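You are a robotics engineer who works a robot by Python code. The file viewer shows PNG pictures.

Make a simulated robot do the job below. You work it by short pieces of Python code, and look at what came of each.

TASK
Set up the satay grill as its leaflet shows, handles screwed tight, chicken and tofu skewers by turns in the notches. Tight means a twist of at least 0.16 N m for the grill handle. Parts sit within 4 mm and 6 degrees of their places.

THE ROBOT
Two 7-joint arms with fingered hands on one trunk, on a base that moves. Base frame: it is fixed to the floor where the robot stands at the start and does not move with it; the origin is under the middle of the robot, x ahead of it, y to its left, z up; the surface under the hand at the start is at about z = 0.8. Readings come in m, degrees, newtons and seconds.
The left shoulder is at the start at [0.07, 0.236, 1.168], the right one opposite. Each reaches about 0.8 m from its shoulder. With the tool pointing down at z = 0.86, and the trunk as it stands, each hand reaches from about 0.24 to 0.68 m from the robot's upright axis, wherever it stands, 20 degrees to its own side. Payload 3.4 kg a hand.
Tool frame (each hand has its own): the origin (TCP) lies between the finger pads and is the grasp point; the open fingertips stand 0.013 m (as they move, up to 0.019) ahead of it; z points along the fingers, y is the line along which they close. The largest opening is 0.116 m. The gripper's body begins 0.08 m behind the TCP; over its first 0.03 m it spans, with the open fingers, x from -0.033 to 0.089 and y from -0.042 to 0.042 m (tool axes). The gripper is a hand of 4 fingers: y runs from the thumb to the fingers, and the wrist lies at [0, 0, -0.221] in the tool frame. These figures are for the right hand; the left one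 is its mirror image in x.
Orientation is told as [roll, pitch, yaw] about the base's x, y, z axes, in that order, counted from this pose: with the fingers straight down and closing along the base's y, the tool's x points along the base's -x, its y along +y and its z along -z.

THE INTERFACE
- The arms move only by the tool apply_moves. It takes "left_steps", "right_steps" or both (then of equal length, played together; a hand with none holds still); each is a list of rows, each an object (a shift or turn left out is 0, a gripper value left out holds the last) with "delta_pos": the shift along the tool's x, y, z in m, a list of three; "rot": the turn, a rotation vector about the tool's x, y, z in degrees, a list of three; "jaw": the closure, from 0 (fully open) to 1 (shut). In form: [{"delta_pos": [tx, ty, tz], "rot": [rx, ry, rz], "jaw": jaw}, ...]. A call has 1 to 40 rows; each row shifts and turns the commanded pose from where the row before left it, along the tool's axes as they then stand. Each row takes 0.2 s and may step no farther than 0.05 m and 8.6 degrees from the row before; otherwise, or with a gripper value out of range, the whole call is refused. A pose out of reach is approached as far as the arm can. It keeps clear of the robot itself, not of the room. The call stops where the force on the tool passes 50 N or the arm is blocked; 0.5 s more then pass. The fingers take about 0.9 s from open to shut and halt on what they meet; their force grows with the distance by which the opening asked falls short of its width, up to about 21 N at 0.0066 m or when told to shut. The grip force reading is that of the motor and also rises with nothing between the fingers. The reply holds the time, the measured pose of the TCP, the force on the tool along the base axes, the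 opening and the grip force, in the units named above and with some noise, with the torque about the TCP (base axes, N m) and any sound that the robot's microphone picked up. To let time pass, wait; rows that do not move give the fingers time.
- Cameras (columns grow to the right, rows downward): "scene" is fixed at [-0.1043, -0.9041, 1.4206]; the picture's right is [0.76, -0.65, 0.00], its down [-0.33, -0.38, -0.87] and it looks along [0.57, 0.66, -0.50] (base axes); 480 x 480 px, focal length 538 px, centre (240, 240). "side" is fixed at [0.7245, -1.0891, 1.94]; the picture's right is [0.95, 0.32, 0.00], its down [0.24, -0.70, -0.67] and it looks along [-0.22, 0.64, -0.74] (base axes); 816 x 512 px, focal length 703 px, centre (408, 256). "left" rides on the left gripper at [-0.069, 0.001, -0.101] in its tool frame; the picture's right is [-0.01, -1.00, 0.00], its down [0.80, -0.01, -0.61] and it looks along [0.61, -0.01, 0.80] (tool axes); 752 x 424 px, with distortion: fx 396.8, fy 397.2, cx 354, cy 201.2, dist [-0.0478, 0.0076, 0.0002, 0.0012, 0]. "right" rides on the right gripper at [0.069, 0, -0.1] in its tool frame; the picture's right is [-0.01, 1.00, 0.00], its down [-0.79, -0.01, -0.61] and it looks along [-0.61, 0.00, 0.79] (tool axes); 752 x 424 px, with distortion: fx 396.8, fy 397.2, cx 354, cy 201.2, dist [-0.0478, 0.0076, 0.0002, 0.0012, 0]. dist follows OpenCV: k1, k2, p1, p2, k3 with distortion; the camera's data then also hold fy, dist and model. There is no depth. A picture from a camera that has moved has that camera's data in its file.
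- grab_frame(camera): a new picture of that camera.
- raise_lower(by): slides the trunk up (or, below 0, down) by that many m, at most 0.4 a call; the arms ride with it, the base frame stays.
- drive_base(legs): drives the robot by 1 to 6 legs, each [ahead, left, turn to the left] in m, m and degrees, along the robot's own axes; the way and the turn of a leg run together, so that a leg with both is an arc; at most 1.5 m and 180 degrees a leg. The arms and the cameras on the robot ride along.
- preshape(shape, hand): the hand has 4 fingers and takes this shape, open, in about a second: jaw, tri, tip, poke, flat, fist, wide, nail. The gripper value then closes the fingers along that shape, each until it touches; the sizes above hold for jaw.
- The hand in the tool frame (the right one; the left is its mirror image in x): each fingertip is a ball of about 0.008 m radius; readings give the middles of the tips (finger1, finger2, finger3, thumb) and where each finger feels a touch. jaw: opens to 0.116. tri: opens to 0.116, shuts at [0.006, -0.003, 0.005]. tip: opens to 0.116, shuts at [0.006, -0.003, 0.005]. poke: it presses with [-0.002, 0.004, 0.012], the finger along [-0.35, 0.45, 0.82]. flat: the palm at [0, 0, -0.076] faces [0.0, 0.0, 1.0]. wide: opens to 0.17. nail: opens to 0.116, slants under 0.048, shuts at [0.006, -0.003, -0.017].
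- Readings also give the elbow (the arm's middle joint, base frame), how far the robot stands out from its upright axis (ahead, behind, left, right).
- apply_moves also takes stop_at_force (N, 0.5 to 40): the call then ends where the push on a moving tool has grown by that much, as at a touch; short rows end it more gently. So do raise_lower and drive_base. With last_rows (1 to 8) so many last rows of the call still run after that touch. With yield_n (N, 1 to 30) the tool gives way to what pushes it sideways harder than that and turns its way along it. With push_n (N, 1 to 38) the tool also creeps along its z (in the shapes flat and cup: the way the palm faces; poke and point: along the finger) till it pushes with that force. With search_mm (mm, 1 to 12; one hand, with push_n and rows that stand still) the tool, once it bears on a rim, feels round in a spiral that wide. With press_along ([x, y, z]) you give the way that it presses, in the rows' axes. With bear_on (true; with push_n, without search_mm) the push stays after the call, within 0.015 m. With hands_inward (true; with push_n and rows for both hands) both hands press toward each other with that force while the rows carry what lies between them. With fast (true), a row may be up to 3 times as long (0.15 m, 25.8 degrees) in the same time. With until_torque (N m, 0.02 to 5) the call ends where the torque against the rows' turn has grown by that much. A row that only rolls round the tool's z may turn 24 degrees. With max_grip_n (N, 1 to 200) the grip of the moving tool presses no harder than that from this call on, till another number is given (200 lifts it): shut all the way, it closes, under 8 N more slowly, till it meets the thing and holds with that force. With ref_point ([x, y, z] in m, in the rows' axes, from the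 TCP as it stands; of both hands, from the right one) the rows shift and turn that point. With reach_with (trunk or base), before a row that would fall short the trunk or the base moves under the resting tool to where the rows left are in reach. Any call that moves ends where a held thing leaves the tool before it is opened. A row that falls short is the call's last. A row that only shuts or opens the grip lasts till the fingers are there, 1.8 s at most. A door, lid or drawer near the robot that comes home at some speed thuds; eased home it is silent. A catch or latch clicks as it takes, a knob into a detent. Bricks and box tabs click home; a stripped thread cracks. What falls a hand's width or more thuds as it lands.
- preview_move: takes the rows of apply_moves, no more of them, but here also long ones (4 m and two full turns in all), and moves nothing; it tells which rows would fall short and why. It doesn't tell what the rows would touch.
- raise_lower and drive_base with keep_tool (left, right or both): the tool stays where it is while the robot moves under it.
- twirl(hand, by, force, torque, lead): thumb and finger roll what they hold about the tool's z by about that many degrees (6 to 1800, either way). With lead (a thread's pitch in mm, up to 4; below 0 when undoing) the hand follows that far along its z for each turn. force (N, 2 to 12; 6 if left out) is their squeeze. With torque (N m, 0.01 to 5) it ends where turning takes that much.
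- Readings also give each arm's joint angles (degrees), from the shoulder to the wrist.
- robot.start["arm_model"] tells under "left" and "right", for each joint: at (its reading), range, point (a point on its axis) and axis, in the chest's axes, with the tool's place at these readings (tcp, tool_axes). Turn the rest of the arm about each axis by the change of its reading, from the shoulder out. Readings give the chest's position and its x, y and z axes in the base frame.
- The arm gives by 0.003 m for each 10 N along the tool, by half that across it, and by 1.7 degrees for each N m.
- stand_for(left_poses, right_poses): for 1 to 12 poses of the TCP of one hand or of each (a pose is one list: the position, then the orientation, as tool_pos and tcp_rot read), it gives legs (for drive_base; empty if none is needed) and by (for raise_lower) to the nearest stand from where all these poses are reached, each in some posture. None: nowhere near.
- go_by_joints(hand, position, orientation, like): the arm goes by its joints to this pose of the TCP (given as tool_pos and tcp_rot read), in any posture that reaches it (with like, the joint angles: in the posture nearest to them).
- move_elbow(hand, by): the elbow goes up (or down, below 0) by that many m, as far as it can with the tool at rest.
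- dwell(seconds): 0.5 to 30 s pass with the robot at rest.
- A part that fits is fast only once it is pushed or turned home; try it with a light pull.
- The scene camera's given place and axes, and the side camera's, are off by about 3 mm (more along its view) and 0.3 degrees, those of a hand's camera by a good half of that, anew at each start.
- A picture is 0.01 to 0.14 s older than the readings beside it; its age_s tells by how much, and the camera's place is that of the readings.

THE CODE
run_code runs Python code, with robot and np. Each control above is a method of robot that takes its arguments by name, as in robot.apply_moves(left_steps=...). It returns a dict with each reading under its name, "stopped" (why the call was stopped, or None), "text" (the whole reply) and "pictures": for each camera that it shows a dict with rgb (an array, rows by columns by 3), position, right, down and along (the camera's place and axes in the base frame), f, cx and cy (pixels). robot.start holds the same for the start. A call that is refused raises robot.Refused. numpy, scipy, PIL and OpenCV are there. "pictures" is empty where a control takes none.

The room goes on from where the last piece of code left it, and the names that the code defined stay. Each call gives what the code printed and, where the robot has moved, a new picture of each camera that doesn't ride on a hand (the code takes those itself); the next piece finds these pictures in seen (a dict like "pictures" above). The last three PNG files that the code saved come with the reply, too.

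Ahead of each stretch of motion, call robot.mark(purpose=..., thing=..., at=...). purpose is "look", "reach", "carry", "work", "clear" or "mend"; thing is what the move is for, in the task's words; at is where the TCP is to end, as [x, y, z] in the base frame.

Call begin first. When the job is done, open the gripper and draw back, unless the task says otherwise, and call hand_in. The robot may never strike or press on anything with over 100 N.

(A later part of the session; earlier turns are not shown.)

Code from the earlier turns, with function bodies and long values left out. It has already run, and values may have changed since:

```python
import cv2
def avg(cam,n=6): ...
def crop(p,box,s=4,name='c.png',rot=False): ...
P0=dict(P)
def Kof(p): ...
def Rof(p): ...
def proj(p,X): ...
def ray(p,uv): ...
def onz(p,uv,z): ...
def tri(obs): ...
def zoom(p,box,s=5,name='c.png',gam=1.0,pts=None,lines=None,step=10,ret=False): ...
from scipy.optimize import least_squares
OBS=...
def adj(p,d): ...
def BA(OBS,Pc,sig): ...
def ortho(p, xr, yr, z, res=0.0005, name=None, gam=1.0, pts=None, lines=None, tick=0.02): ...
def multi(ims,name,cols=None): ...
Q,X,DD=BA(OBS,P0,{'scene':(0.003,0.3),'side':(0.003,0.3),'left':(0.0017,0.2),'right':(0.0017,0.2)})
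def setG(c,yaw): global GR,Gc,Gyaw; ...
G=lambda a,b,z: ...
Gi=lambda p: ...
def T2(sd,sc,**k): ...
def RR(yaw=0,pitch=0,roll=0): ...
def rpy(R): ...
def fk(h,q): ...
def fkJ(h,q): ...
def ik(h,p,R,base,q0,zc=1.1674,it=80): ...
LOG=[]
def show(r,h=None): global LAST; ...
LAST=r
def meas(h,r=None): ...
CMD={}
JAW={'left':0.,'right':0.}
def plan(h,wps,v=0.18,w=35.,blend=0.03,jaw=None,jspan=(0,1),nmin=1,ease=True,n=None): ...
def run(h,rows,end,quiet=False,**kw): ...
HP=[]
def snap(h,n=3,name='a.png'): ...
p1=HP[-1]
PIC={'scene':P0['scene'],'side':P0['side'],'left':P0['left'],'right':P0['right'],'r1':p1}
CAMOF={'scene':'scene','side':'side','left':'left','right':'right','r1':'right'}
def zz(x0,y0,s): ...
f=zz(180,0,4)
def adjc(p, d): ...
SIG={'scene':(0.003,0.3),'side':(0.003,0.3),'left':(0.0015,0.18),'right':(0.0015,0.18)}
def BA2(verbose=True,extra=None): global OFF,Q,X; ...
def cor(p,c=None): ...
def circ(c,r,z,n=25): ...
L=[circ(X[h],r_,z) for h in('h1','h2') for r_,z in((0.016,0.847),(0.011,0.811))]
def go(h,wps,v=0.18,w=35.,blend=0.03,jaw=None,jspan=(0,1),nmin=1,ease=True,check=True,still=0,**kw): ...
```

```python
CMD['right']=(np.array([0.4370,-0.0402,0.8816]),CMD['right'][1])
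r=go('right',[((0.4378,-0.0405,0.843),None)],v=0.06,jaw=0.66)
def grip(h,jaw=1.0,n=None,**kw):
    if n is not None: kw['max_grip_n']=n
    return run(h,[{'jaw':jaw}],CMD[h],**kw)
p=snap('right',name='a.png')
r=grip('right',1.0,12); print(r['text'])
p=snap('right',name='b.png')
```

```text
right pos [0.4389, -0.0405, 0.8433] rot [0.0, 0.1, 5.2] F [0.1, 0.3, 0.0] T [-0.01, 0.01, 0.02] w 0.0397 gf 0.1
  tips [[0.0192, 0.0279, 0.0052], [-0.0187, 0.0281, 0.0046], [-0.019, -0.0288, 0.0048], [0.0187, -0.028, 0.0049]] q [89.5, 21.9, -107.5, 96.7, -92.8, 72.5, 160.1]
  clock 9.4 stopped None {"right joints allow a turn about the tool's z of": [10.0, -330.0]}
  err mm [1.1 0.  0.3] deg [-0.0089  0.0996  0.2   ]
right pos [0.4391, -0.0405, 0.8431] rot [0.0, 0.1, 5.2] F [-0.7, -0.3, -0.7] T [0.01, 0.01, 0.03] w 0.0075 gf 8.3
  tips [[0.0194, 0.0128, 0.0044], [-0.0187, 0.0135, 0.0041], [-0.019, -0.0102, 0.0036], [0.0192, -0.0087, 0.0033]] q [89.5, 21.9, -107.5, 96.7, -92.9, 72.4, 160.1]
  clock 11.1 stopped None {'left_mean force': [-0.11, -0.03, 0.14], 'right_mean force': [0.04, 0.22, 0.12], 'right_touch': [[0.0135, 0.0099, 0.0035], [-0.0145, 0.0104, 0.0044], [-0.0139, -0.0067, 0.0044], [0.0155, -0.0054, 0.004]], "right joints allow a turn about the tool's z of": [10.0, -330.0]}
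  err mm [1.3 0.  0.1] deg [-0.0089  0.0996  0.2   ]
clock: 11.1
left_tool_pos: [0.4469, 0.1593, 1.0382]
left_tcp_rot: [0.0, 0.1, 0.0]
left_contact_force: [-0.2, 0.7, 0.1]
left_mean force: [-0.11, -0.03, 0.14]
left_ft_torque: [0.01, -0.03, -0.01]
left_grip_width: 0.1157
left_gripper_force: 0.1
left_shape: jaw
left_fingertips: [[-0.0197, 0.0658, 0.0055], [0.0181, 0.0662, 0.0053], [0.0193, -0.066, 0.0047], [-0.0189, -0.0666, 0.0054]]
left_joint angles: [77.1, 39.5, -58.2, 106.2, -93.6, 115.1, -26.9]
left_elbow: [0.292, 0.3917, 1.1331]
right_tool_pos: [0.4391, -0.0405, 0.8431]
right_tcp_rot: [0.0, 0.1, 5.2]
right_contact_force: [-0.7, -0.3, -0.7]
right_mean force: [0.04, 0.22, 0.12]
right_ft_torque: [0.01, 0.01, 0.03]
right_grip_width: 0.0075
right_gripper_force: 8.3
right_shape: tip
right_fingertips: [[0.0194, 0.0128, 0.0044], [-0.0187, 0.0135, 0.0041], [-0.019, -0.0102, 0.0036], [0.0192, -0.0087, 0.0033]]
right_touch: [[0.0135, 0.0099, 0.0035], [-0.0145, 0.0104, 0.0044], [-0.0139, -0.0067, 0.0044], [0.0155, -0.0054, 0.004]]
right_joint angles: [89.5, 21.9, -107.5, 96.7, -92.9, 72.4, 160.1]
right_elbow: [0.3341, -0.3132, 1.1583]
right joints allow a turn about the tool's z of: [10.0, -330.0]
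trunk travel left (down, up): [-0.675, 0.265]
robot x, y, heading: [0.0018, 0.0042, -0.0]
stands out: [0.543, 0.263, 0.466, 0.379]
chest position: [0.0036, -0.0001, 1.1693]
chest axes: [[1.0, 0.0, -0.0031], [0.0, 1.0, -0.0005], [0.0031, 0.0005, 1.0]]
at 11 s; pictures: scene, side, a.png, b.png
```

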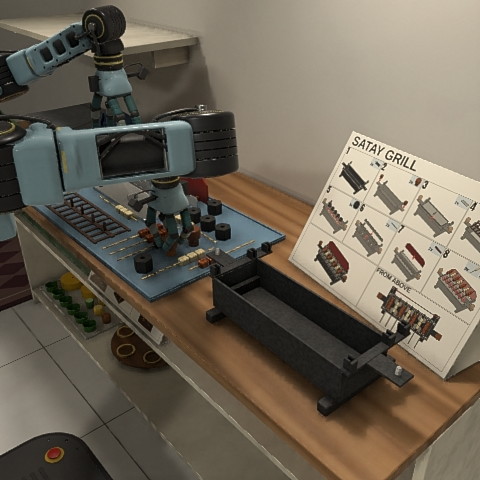

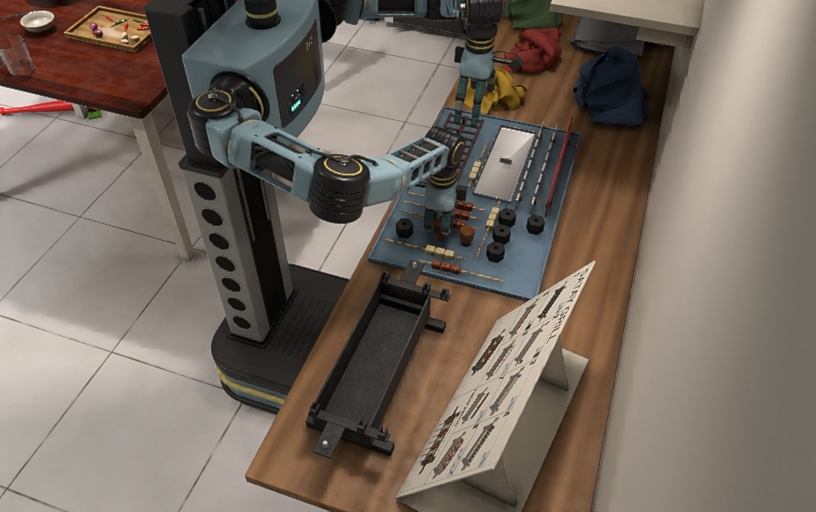

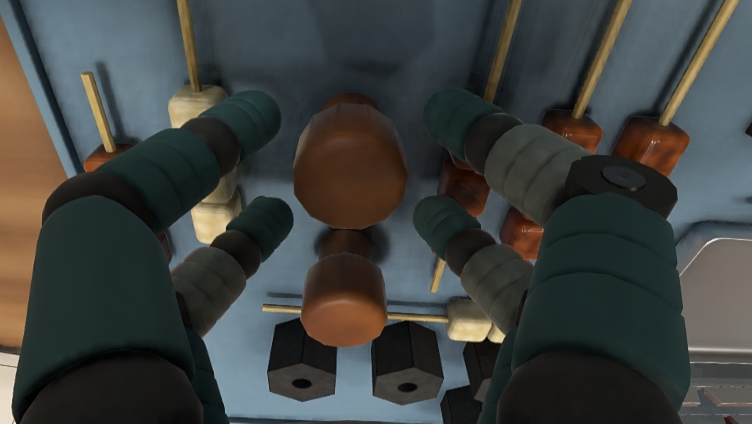

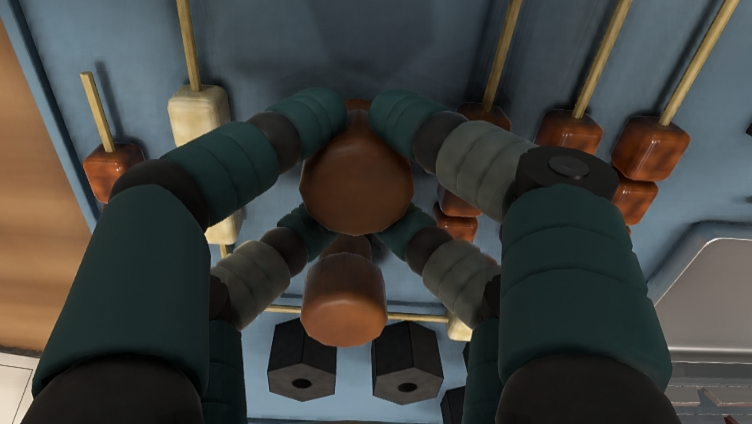

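```python
d=X['studL']-X['studR']; setG((X['studL']+X['studR'])/2,-np.degrees(np.arctan2(d[0],d[1])))
e=np.array([0.0002,0.0019,0]); sL=X['studL'].copy(); sR=X['studR'].copy()
Rt=RR(240); tgt=np.array([sL[0],sL[1],0.945])-Rt@e
p0=CMD['right'][0]
robot.mark(purpose='carry',thing='grill handle',at=[*tgt[:2],0.93])
wps=[((p0[0],p0[1],0.885),RR(12)),((p0[0],p0[1]-0.02,0.955),RR(60)),((p0[0],-0.13,0.965),RR(140)),((tgt[0],tgt[1],0.96),RR(225)),(tgt,Rt)]
r=go('right',wps,v=0.12,w=42,still=2)
p=snap('right')
multi([zoom(avg('scene',3),(185,185,255,275),9,gam=0.7,ret=True),zoom(avg('side',3),(380,210,450,300),9,gam=0.7,ret=True)],'b.png')
```

```text
right pos [0.4346, -0.2071, 0.9439] rot [0.0, 0.2, -120.2] F [0.5, -0.4, -1.0] T [0.0, 0.02, 0.03] w 0.007 gf 8.3
  tips [[0.0188, 0.0112, 0.0024], [-0.0183, 0.0123, 0.0042], [-0.019, -0.0102, 0.0036], [0.0197, -0.0058, 0.0027]] q [98.0, 56.1, -98.8, 114.1, -87.0, 85.9, -92.2]
  clock 18.0 stopped None {'left_mean force': [0.36, -0.09, -0.11], 'right_mean force': [-0.1, 0.29, -0.36], 'right_touch': [[0.0151, 0.008, 0.0034], [-0.0145, 0.0097, 0.0042], [-0.0139, -0.0081, 0.0039], [0.0153, -0.0052, 0.0029]], "right joints allow a turn about the tool's z of": [260.0, -80.0]}
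  err mm [-0.0954 -1.1376 -1.1   ] deg [ 0.173  -0.1003 -0.2   ]
at 18 s; pictures: scene, side, a.png, b.png
```

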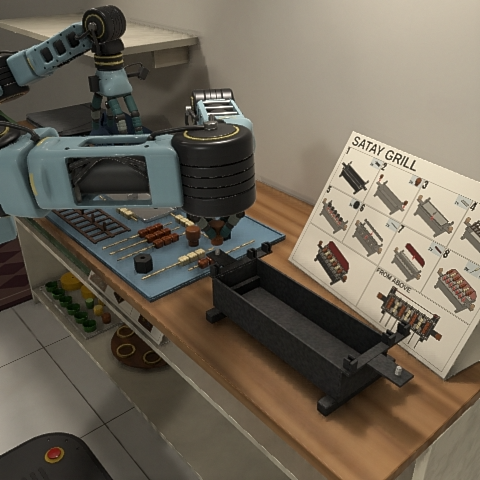

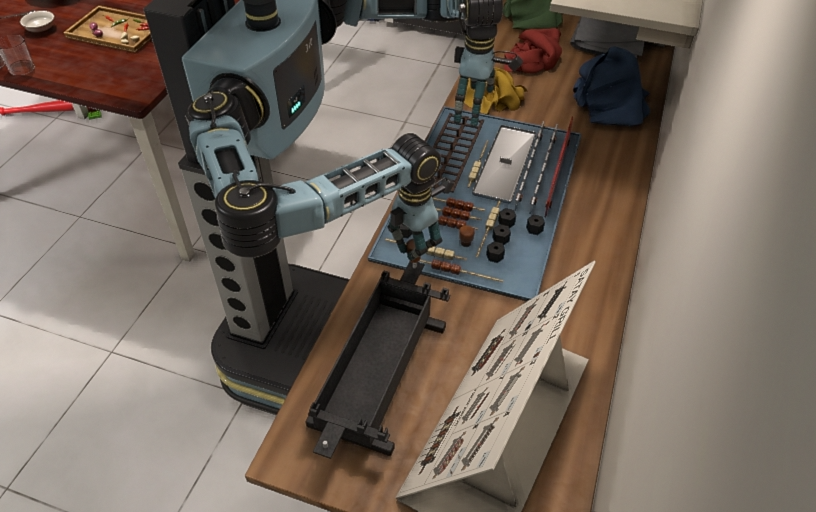

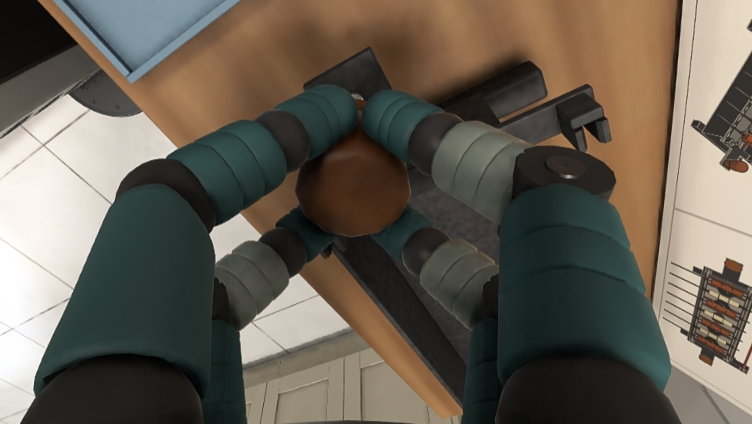

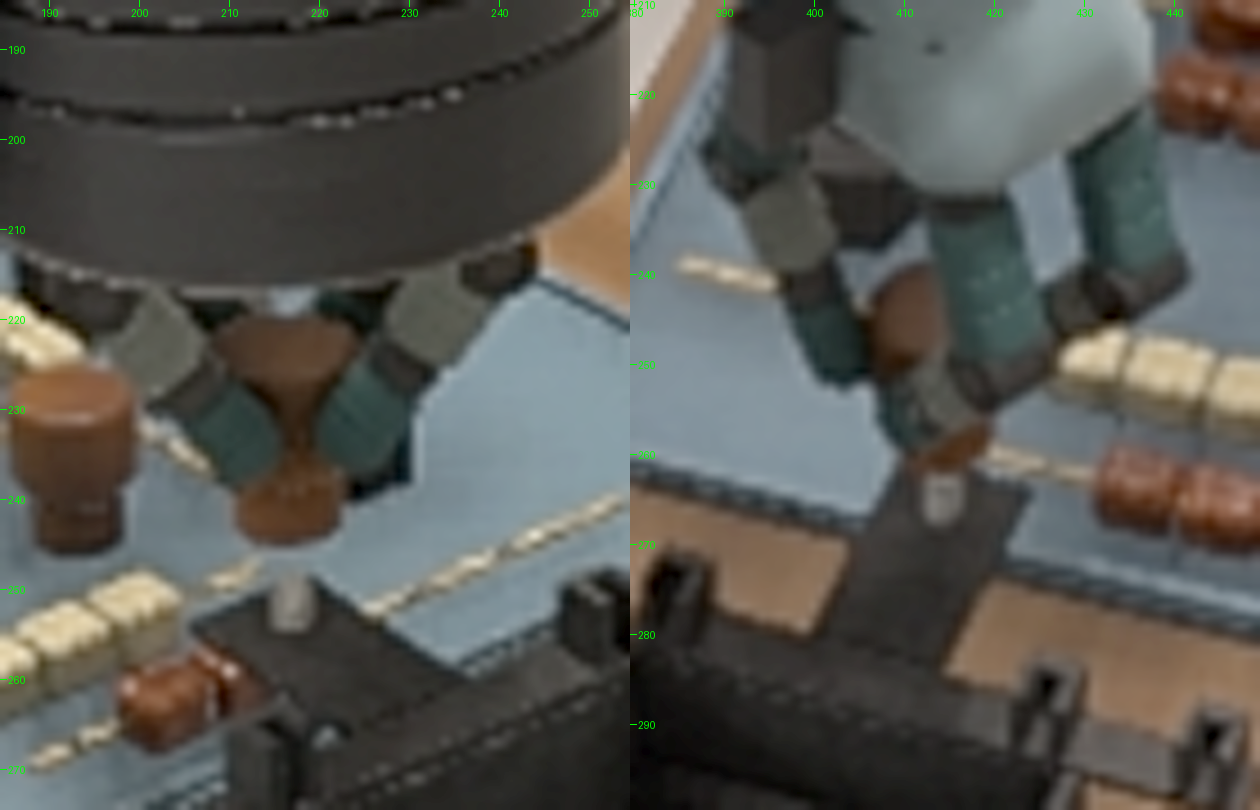

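```python
p2=HP[-1]; c2=cor(p2)
sc=cor(avg('scene',4),'scene'); sd=cor(avg('side',4),'side')
pt,Rt_=meas('right'); ax=pt+Rt_@np.array([0.0002,0.0015,0])
L=[circ(ax,0.011,ax[2]-0.0336),circ(ax,0.0165,ax[2]+0.005),circ(sL,0.004,0.8995),circ(sL,0.004,0.8865)]
multi([zoom(sc,(200,210,235,260),14,gam=0.7,lines=L,ret=True),zoom(sd,(398,235,432,275),14,gam=0.7,lines=L,ret=True),zoom(c2,(290,70,420,245),4,gam=0.7,lines=L,ret=True)],'a.png')
I=zoom(c2,(652,90,752,400),5,ret=True).rotate(90,expand=True); I.save('b.png')
```

```text
at 18 s; pictures: a.png, b.png
```

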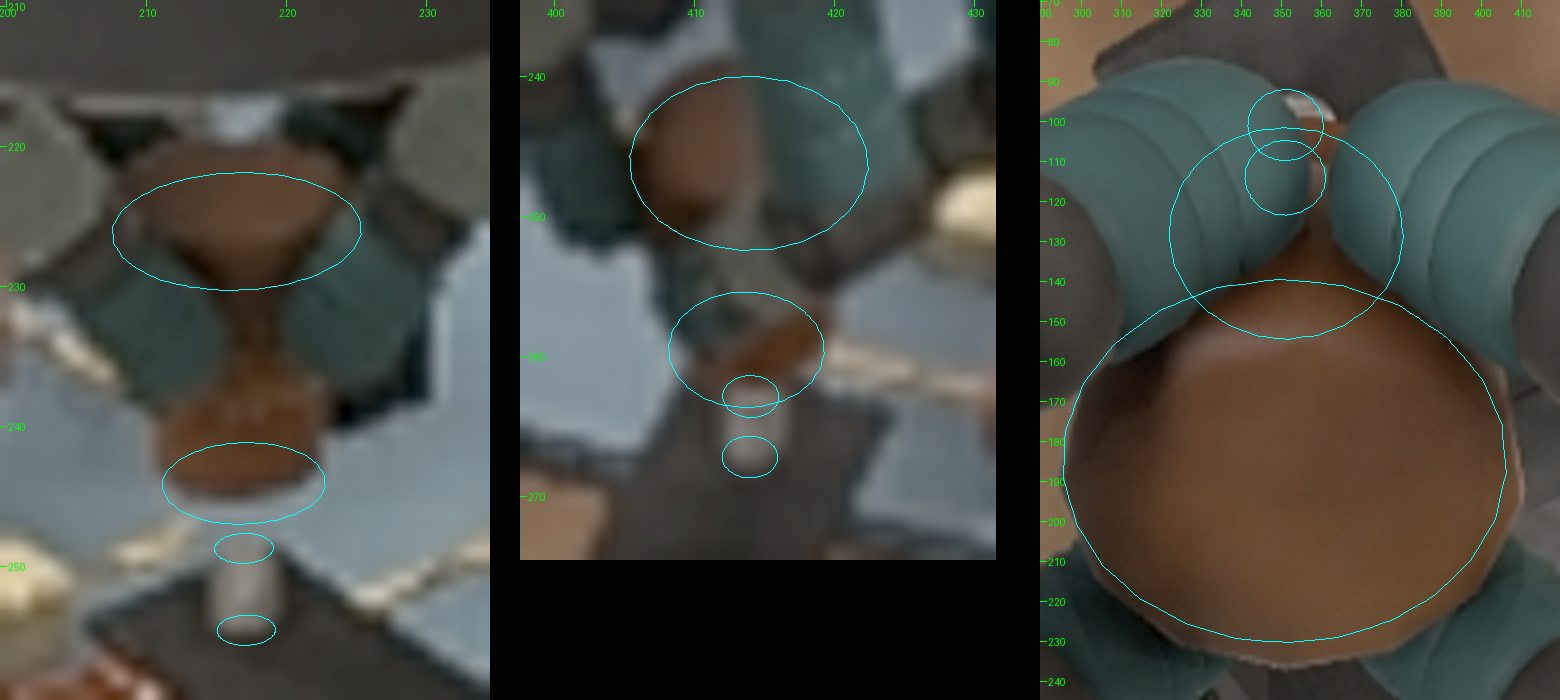

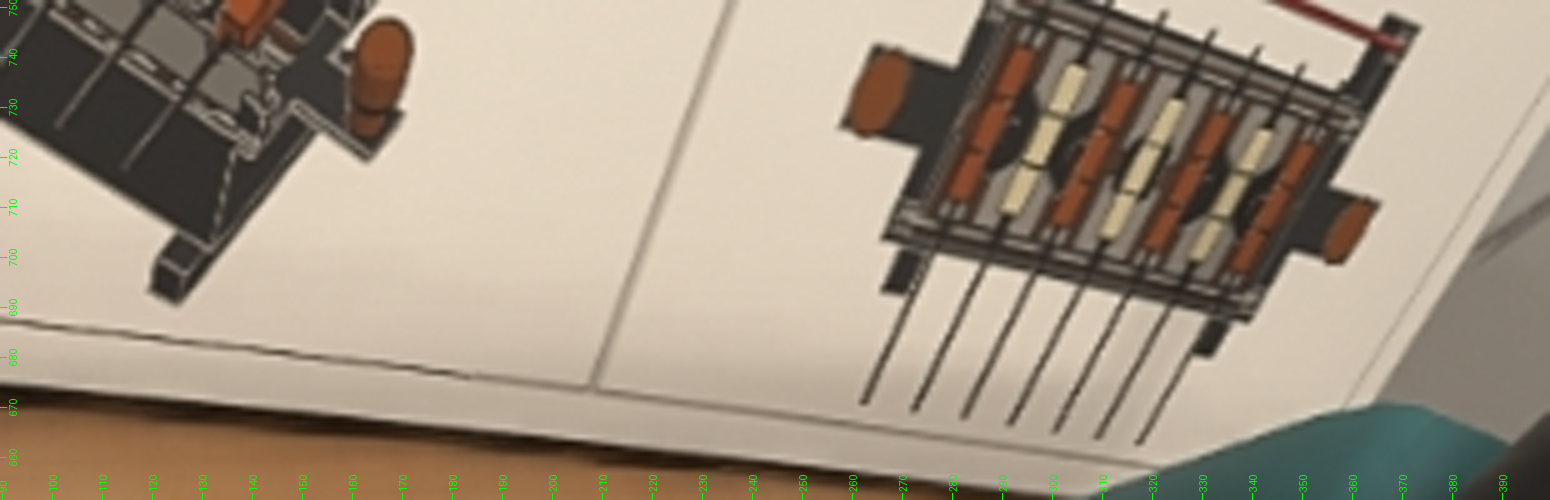

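```python
robot.mark(purpose='carry',thing='grill handle',at=[0.435,-0.206,0.925])
pc=CMD['right'][0]
r=go('right',[((pc[0]+0.0004,pc[1]+0.0005,0.916),None)],v=0.02,ease=False,stop_at_force=3)
p=snap('right')
multi([zoom(avg('scene',3),(195,215,245,270),12,gam=0.7,ret=True),zoom(avg('side',3),(390,230,440,285),12,gam=0.7,ret=True)],'b.png')
```

```text
right pos [0.4351, -0.2063, 0.9234] rot [0.0, 0.2, -120.2] F [1.2, -0.4, 0.9] T [-0.02, 0.02, 0.05] w 0.0058 gf 10.4
  tips [[0.019, 0.0111, 0.0043], [-0.0183, 0.0123, 0.0042], [-0.019, -0.0102, 0.0036], [0.0197, -0.0058, 0.0027]] q [95.6, 55.9, -99.8, 113.8, -89.3, 83.8, -92.1]
  clock 20.1 stopped stopped in row 8 (right hand): the force on the tool changed by as much as was asked; the commanded pose now lies on the row's line, as far along as the tool got {'right_touch': [[0.0149, 0.0084, 0.0039], [-0.0135, 0.009, 0.0037], [-0.0134, -0.0079, 0.0032], [0.0158, -0.004, 0.0039]], "right joints allow a turn about the tool's z of": [260.0, -80.0], 'stopped in row 8 (right hand)': "the force on the tool changed by as much as was asked; the commanded pose now lies on the row's line, as far along as the tool got"}
  text: ["right joints allow a turn about the tool's z of: [260.0, -80.0]", "stopped in row 8 (right hand): the force on the tool changed by as much as was asked; the commanded pose now lies on the row's line, as far along as the tool got"]
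at 20 s; pictures: scene, side, a.png, b.png
```

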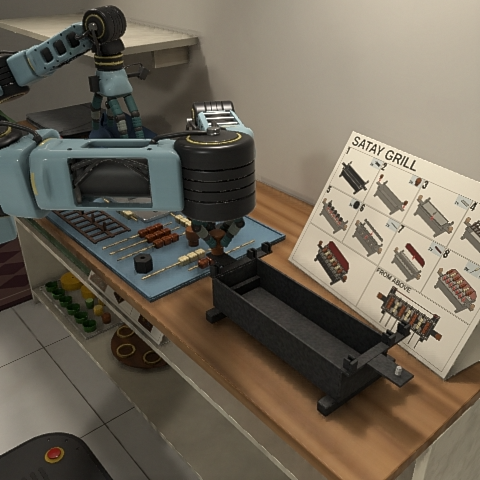

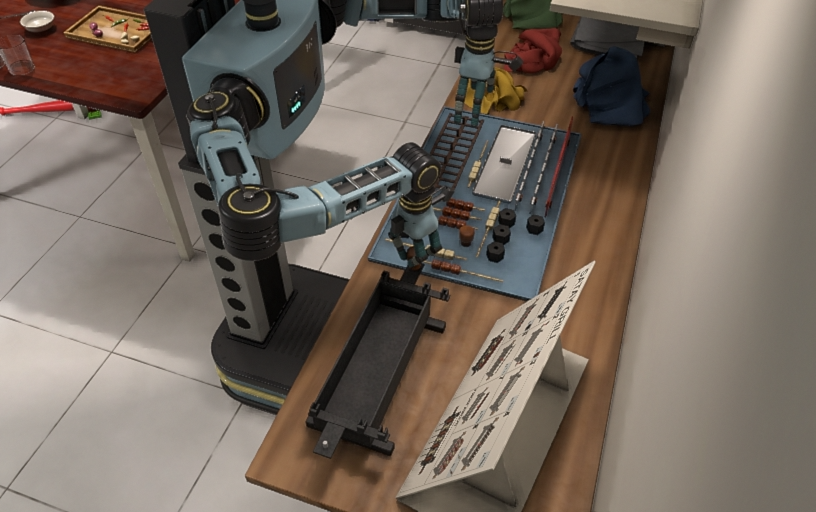

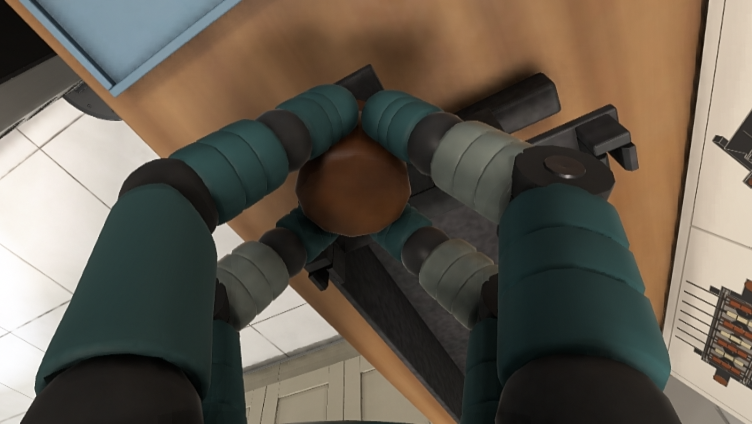

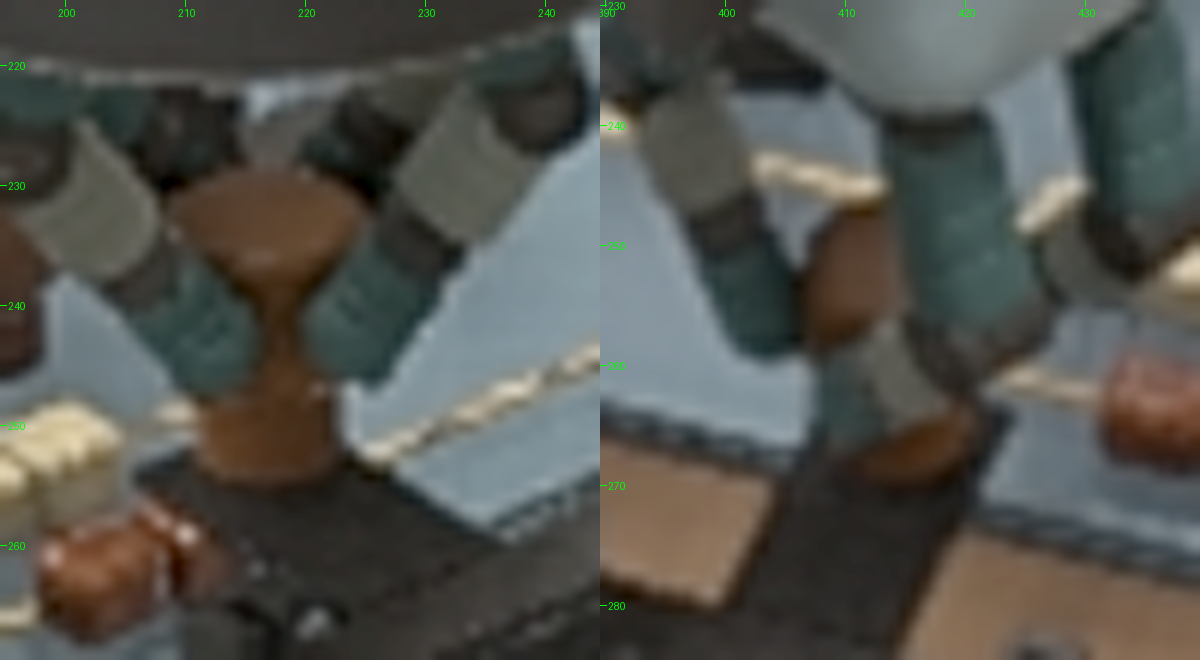

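```python
robot.mark(purpose='work',thing='grill handle',at=[0.435,-0.206,0.918])
def turnrows(tot,step=18.):
    n=int(np.ceil(abs(tot)/step))+1; wt=np.ones(n); wt[0]=wt[-1]=0.5
    return [{'rot':[0,0,float(a)]} for a in wt/wt.sum()*tot]
r=run('right',turnrows(250),None,push_n=3,until_torque=0.2,ref_point=[0.0002,0.002,0])
p=snap('right')
multi([zoom(avg('scene',3),(195,215,245,270),12,gam=0.7,ret=True),zoom(avg('side',3),(390,230,440,285),12,gam=0.7,ret=True)],'b.png')
```

```text
right pos [0.4359, -0.2071, 0.9244] rot [0.2, 0.0, -9.8] F [-2.4, 2.8, 1.9] T [0.01, -0.11, 0.06] w 0.0064 gf 12.0
  tips [[0.019, 0.0111, 0.0043], [-0.0183, 0.0123, 0.0042], [-0.0189, -0.011, 0.0042], [0.0203, -0.0048, 0.0025]] q [87.7, 56.4, -91.1, 113.6, -92.4, 87.5, 157.1]
  clock 23.8 stopped None {'right_touch': [[0.0155, 0.008, 0.0042], [-0.0158, 0.0092, 0.0035], [-0.0145, -0.0074, 0.0048], [0.0159, -0.0042, 0.0024]], "right joints allow a turn about the tool's z of": [10.0, -320.0]}
  text: ["right joints allow a turn about the tool's z of: [10.0, -320.0]"]
at 24 s; pictures: scene, side, a.png, b.png
```

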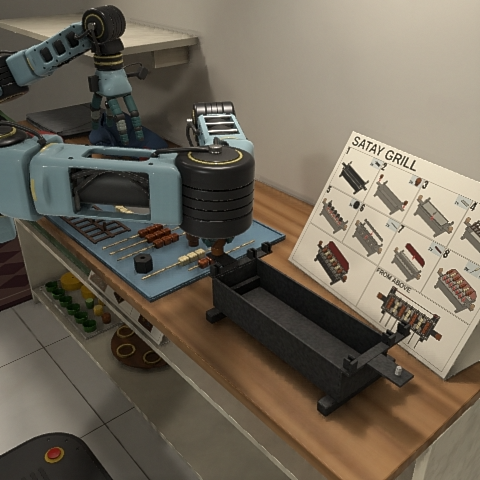

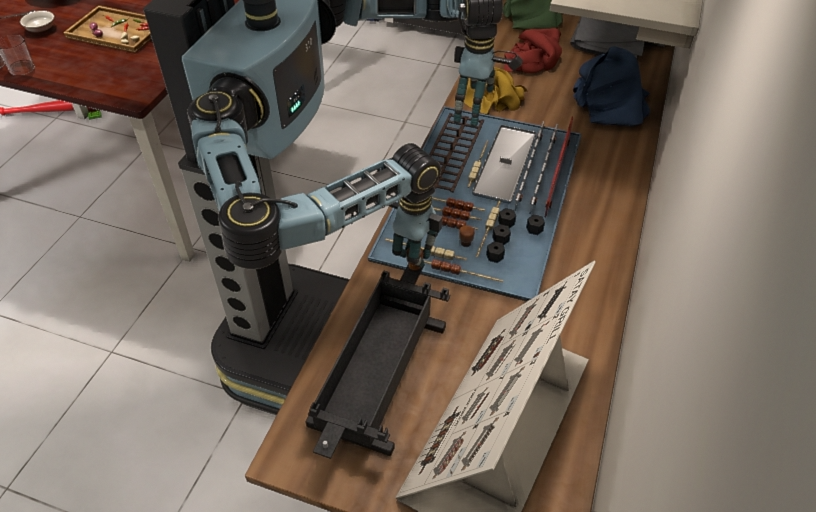

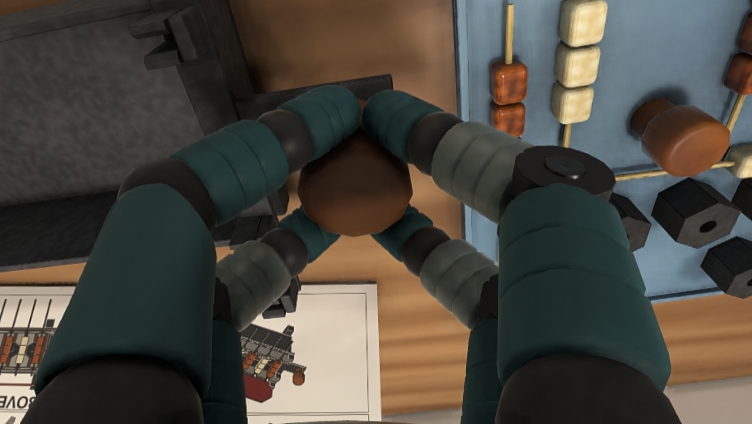

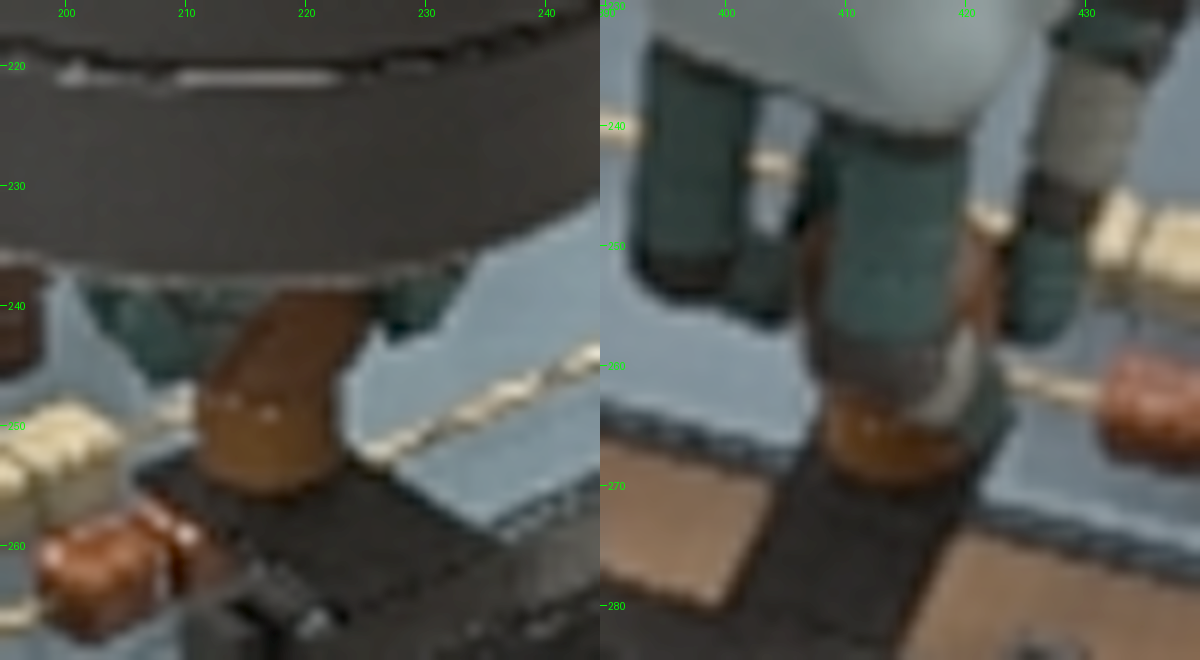

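```python
def fixed(n=4): return cor(avg('scene',n),'scene'),cor(avg('side',n),'side')
sc,sd=fixed()
L=[circ(sL,0.011,z) for z in (0.8865,0.8925)]
multi([zoom(sc,(203,235,233,265),20,gam=0.7,lines=L,ret=True),zoom(sd,(400,250,430,280),20,gam=0.7,lines=L,ret=True)],'a.png')
print(proj(sc,L[0])[:,1].max(),proj(sc,L[1])[:,1].max(),proj(sd,L[0])[:,1].max(),proj(sd,L[1])[:,1].max())
print(sc['rgb'][250:260,216:218,0].T, sd['rgb'][265:274,413:415,0].T)
print([ (r['right_tool_pos'],r['left_tool_pos'],r['chest position']) for r in LOG])
```

```text
257.5631038279897 254.85327681542765 271.3133583963779 269.3286944407399
[[62 62 65 65 66 52 22 19 18 19]
 [62 59 62 62 63 49 21 18 17 18]] [[45 44 45 46 41 21 16 17 17]
 [45 41 42 42 39 21 13 14 18]]
[([0.4364, -0.0423, 0.9634], [0.4469, 0.1593, 1.0383], [0.0036, -0.0001, 1.1693]), ([0.4364, -0.0402, 0.8816], [0.4468, 0.1593, 1.0383], [0.0035, -0.0001, 1.1693]), ([0.4389, -0.0405, 0.8433], [0.4469, 0.1593, 1.0382], [0.0036, 0.0, 1.1693]), ([0.4391, -0.0405, 0.8431], [0.4469, 0.1593, 1.0382], [0.0036, -0.0001, 1.1693]), ([0.4346, -0.2071, 0.9439], [0.4475, 0.1579, 1.0384], [0.0042, 0.0009, 1.1658]), ([0.4351, -0.2063, 0.9234], [0.4478, 0.158, 1.038], [0.0045, 0.001, 1.1657]), ([0.4359, -0.2071, 0.9244], [0.4473, 0.1582, 1.0372], [0.0027, 0.0009, 1.1651])]
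at 24 s; pictures: a.png
```

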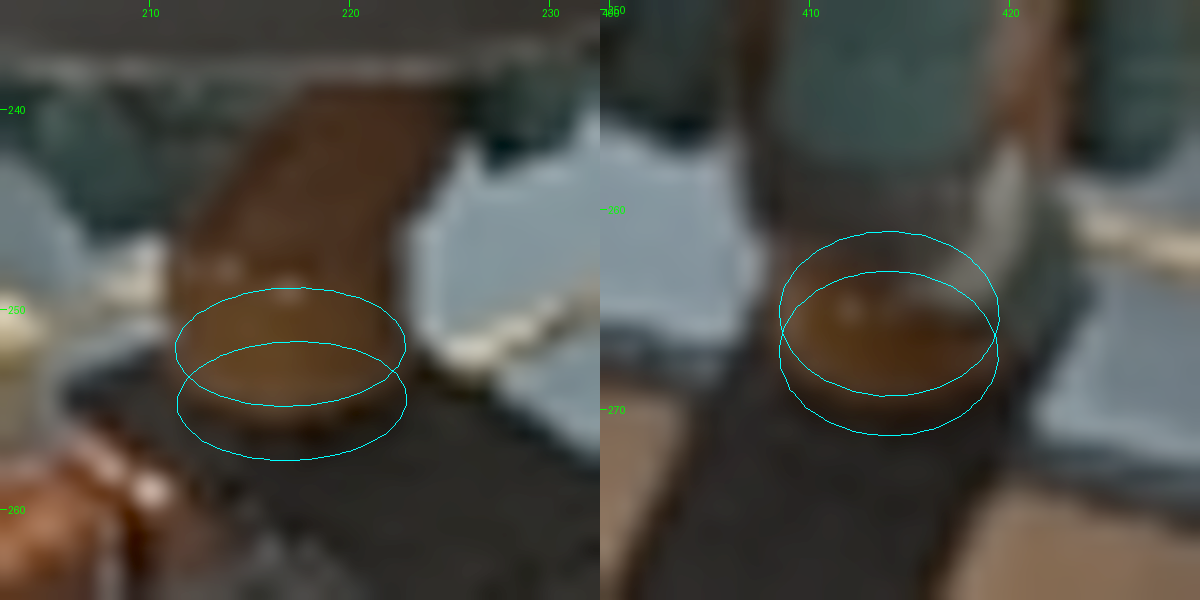

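```python
def brief(r,h):
    print('  ',r[h+'_tool_pos'],r[h+'_tcp_rot'],'F',r[h+'_contact_force'],'T',r[h+'_ft_torque'],'w',r[h+'_grip_width'],'j7',r[h+'_joint angles'][6],r['stopped'],r['clock'])
def tipc(r,h): return np.mean(r[h+'_fingertips'],0)
def stroke(h,cen,back=310,fwd=310,tq=0.2,gn=12,step=22.):
    global LAST
    p,R=meas(h)
    rows=[{'jaw':0.74},{'delta_pos':(R.T@(np.array(cen)-p)).tolist()}]+turnrows(-back,23.5)+[{'jaw':1.0}]
    r=robot.apply_moves(**{h+'_steps':rows},max_grip_n=gn); LAST=r; LOG.append(r); brief(r,h); e=tipc(r,h); print('   tips',e)
    if r['stopped']: return r
    r=robot.apply_moves(**{h+'_steps':turnrows(fwd,step)},push_n=3,until_torque=tq,ref_point=[float(e[0]),float(e[1]),0]); LAST=r; LOG.append(r); brief(r,h)
    CMD[h]=meas(h); JAW[h]=1.0
    return r
def gap(s,rad=0.011):
    out=[]
    for p in fixed(3):
        zs=np.arange(0.880,0.900,0.00025)
        v=(p['position']-s)*[1,1,0]; v/=np.linalg.norm(v)
        pts=np.array([[s[0]+v[0]*rad,s[1]+v[1]*rad,z] for z in zs]); uv=proj(p,pts).astype(np.float32)
        c=cv2.remap(p['rgb'].astype(np.float32),uv[None,:,0],uv[None,:,1],cv2.INTER_LINEAR)[0]
        g=c[:,0]; mid=(g[:8].mean()+g[-12:].mean())/2
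        out.append(round(zs[np.argmax(g>mid)]*1000,1))
    return out
print(gap(sL))
r=stroke('right',(0.436,-0.206,0.9235))
print(gap(sL))
```

```text
[891.7, 892.0]
   [0.4379, -0.2089, 0.9208] [0.0, 0.2, -60.4] F [-0.3, -1.5, -1.0] T [-0.01, 0.01, 0.02] w 0.0122 j7 -152.6 None 30.7
   tips [ 0.0001 -0.0005  0.0036]
   [0.4373, -0.2075, 0.9184] [0.2, -0.3, -10.3] F [1.0, -0.1, 3.0] T [0.01, 0.05, 0.03] w 0.0132 j7 157.2 None 34.6
[880.0, 891.7]
at 35 s; pictures: scene, side
```

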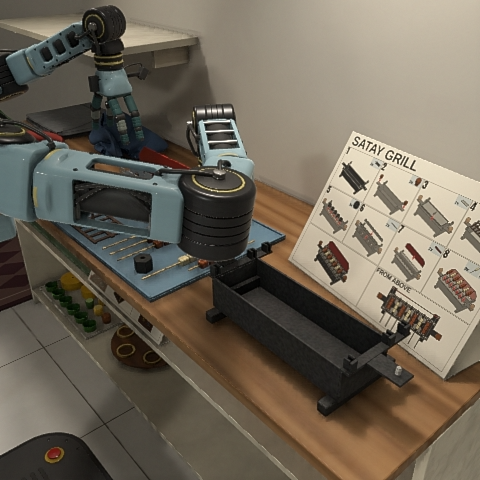

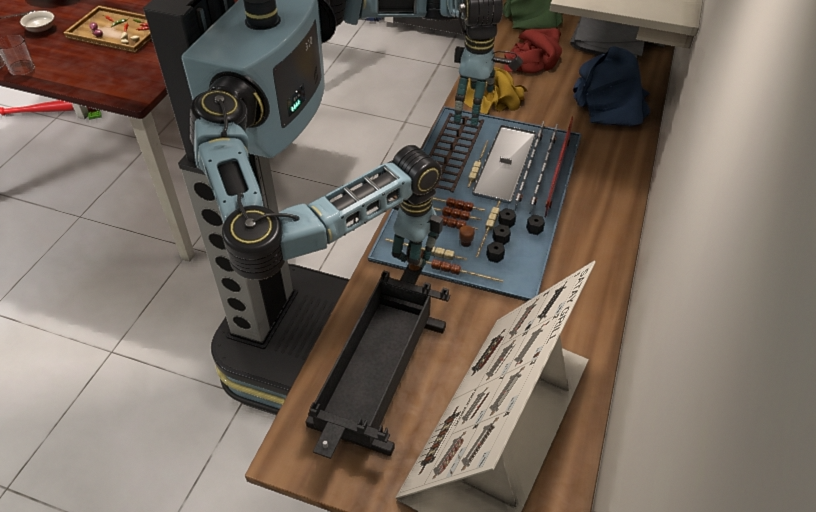

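```python
sc,sd=fixed(6)
L=[circ(sL,0.011,z) for z in (0.8865,0.8925)]
multi([zoom(sc,(203,235,233,265),20,gam=0.7,lines=L,ret=True),zoom(sd,(400,250,430,280),20,gam=0.7,lines=L,ret=True)],'b.png')
print(sd['rgb'][265:274,412:416,0].T)
p=snap('right'); print(LAST['text'])
```

```text
[[33 36 38 40 38 24 17 17 16]
 [30 35 36 35 34 23 15 16 16]
 [33 33 34 33 31 22 12 15 17]
 [41 35 34 35 33 23 13 15 17]]
clock: 34.6
left_tool_pos: [0.447, 0.1576, 1.0376]
left_tcp_rot: [0.0, 0.1, 0.0]
left_contact_force: [0.1, 0.5, -0.4]
left_ft_torque: [0.0, 0.0, -0.07]
left_grip_width: 0.1157
left_gripper_force: 0.0
left_shape: jaw
left_fingertips: [[-0.0197, 0.0658, 0.0055], [0.0181, 0.0662, 0.0053], [0.0193, -0.066, 0.0047], [-0.0189, -0.0666, 0.0054]]
left_joint angles: [77.5, 39.6, -58.6, 106.1, -93.3, 114.9, -26.9]
left_elbow: [0.2925, 0.3932, 1.1334]
right_tool_pos: [0.4373, -0.2075, 0.9184]
right_tcp_rot: [0.2, -0.3, -10.3]
right_contact_force: [1.0, -0.1, 3.0]
right_ft_torque: [0.01, 0.05, 0.03]
right_grip_width: 0.0132
right_gripper_force: 12.5
right_shape: tip
right_fingertips: [[0.019, 0.0129, 0.0035], [-0.0193, 0.0085, 0.0033], [-0.0196, -0.0069, 0.0029], [0.0192, -0.013, 0.0045]]
right_touch: [[0.0158, 0.0098, 0.0048], [-0.0139, 0.0052, 0.003], [-0.0129, -0.0065, 0.0038], [0.0145, -0.0103, 0.0035]]
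right_joint angles: [75.4, 55.4, -78.2, 113.3, -97.9, 92.6, 157.2]
right_elbow: [0.2432, -0.4435, 1.1313]
right joints allow a turn about the tool's z of: [10.0, -330.0]
trunk travel left (down, up): [-0.672, 0.268]
robot x, y, heading: [0.0018, 0.0042, -0.0]
stands out: [0.543, 0.263, 0.466, 0.513]
chest position: [0.0025, 0.0, 1.1682]
chest axes: [[1.0, 0.0, -0.0027], [0.0, 1.0, 0.0001], [0.0027, -0.0001, 1.0]]
at 35 s; pictures: b.png, a.png
```

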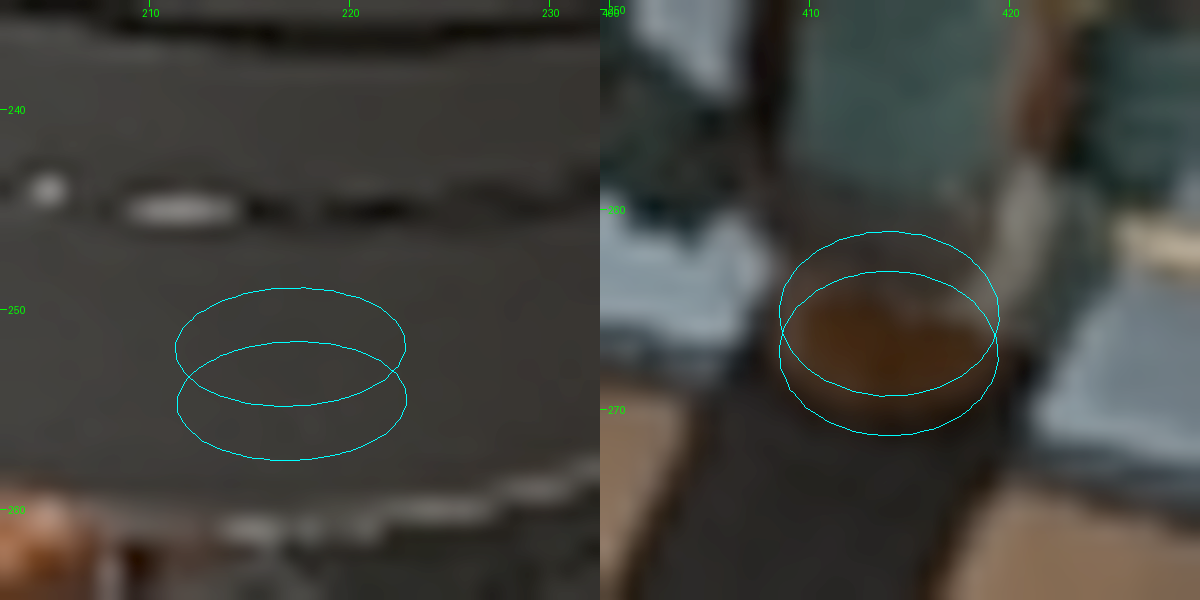

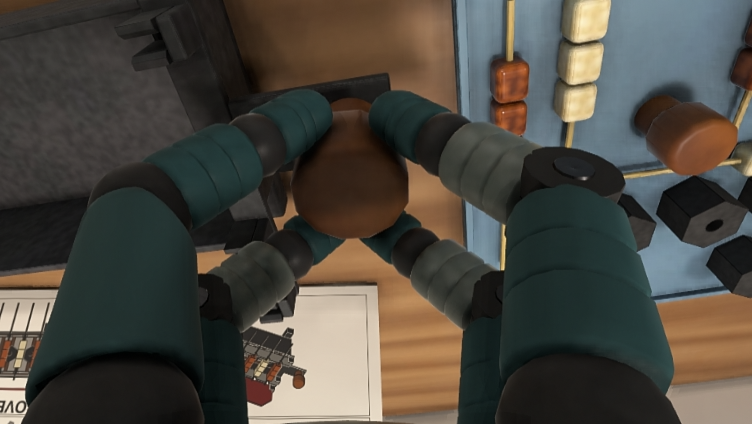

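```python
def circfit(r,h):
    T=np.array(r[h+'_fingertips'])[:,:2]
    s=np.linalg.lstsq(np.c_[2*T,np.ones(4)],(T**2).sum(1),rcond=None)[0]
    return s[:2],np.sqrt(s[2]+s[0]**2+s[1]**2)
def stroke(h,cen,back=320,fwd=320,tq=0.2,gn=12,step=22.):
    global LAST
    r=robot.apply_moves(**{h+'_steps':[{'jaw':0.74}]}); LAST=r
    p,R=meas(h)
    rest=back-8; n=int(np.ceil((rest-10)/23.9))
    rows=[{'delta_pos':(R.T@(np.array(cen)-p)).tolist(),'rot':[0,0,-8]}]+[{'rot':[0,0,-(rest-10)/n]}]*n+[{'rot':[0,0,-10]},{'jaw':1.0}]
    r=robot.apply_moves(**{h+'_steps':rows},max_grip_n=gn); LAST=r; LOG.append(r); brief(r,h); e,rad=circfit(r,h); print('   tips',e,rad)
    if r['stopped']: return r
    r=robot.apply_moves(**{h+'_steps':turnrows(fwd,step)},push_n=2.5,until_torque=tq,ref_point=[float(e[0]),float(e[1]),0]); LAST=r; LOG.append(r); brief(r,h)
    CMD[h]=meas(h); JAW[h]=1.0
    return r
for k in range(2):
    r=stroke('right',(0.4363,-0.2066,0.923-0.001*k),back=315,fwd=315)
    print(avg('side',4)['rgb'][267:274,412:416,0].mean(1))
    if r['stopped']: break
```

```text
[0.4362, -0.2058, 0.9237] [0.3, -0.1, -55.2] F [0.6, 0.6, 0.3] T [-0.02, -0.02, 0.04] w 0.01 j7 -157.4 None 40.7
   tips [-0.0007 -0.0009] 0.022177388931498874
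   [0.4348, -0.2055, 0.9226] [0.1, -0.3, -10.3] F [2.7, 2.0, 0.8] T [0.01, -0.01, 0.05] w 0.0095 j7 156.8 None 44.6
[31.5  33.   33.25 25.25 15.25 14.25 16.25]
   [0.4369, -0.2073, 0.9211] [0.4, 0.2, -55.1] F [-0.5, -1.3, 0.4] T [0.0, -0.01, 0.03] w 0.0098 j7 -158.1 None 50.7
   tips [0.0002 0.0003] 0.02201351989178155
   [0.437, -0.2056, 0.9212] [0.2, -0.2, -10.1] F [-0.4, -1.7, 2.1] T [-0.01, 0.04, 0.04] w 0.0094 j7 155.2 None 54.6
[21.5  23.   23.25 18.25 10.   10.   12.  ]
at 55 s; pictures: scene, side
```

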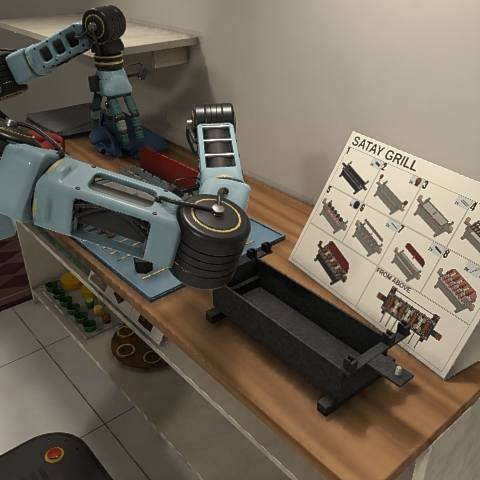

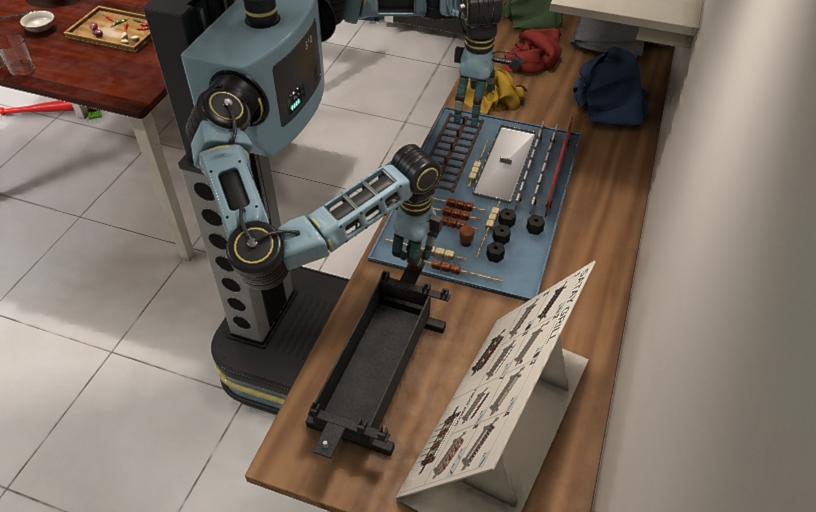

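```python
p=snap('right',name=None)
ims=[]
for p_ in HP[-3:]:
    c=cor(p_); ax=np.array([0.4364,-0.2067])
    L=[circ(ax,0.011,0.8915),circ(ax,0.0165,0.8915+0.0385),[G(-0.0158,0.16,0.8865),G(-0.0158,0.223,0.8865),G(0.0158,0.223,0.8865)]]
    ims.append(zoom(c,(280,60,420,250),4,gam=0.6,lines=L,ret=True)); print(p_['tool'][0])
multi(ims,'a.png')
zoom(avg('side',6),(400,240,430,280),20,'b.png',gam=0.6)
```

```text
[ 0.4359 -0.2071  0.9244]
[ 0.4373 -0.2075  0.9184]
[ 0.437  -0.2056  0.9212]
at 55 s; pictures: a.png, b.png
```

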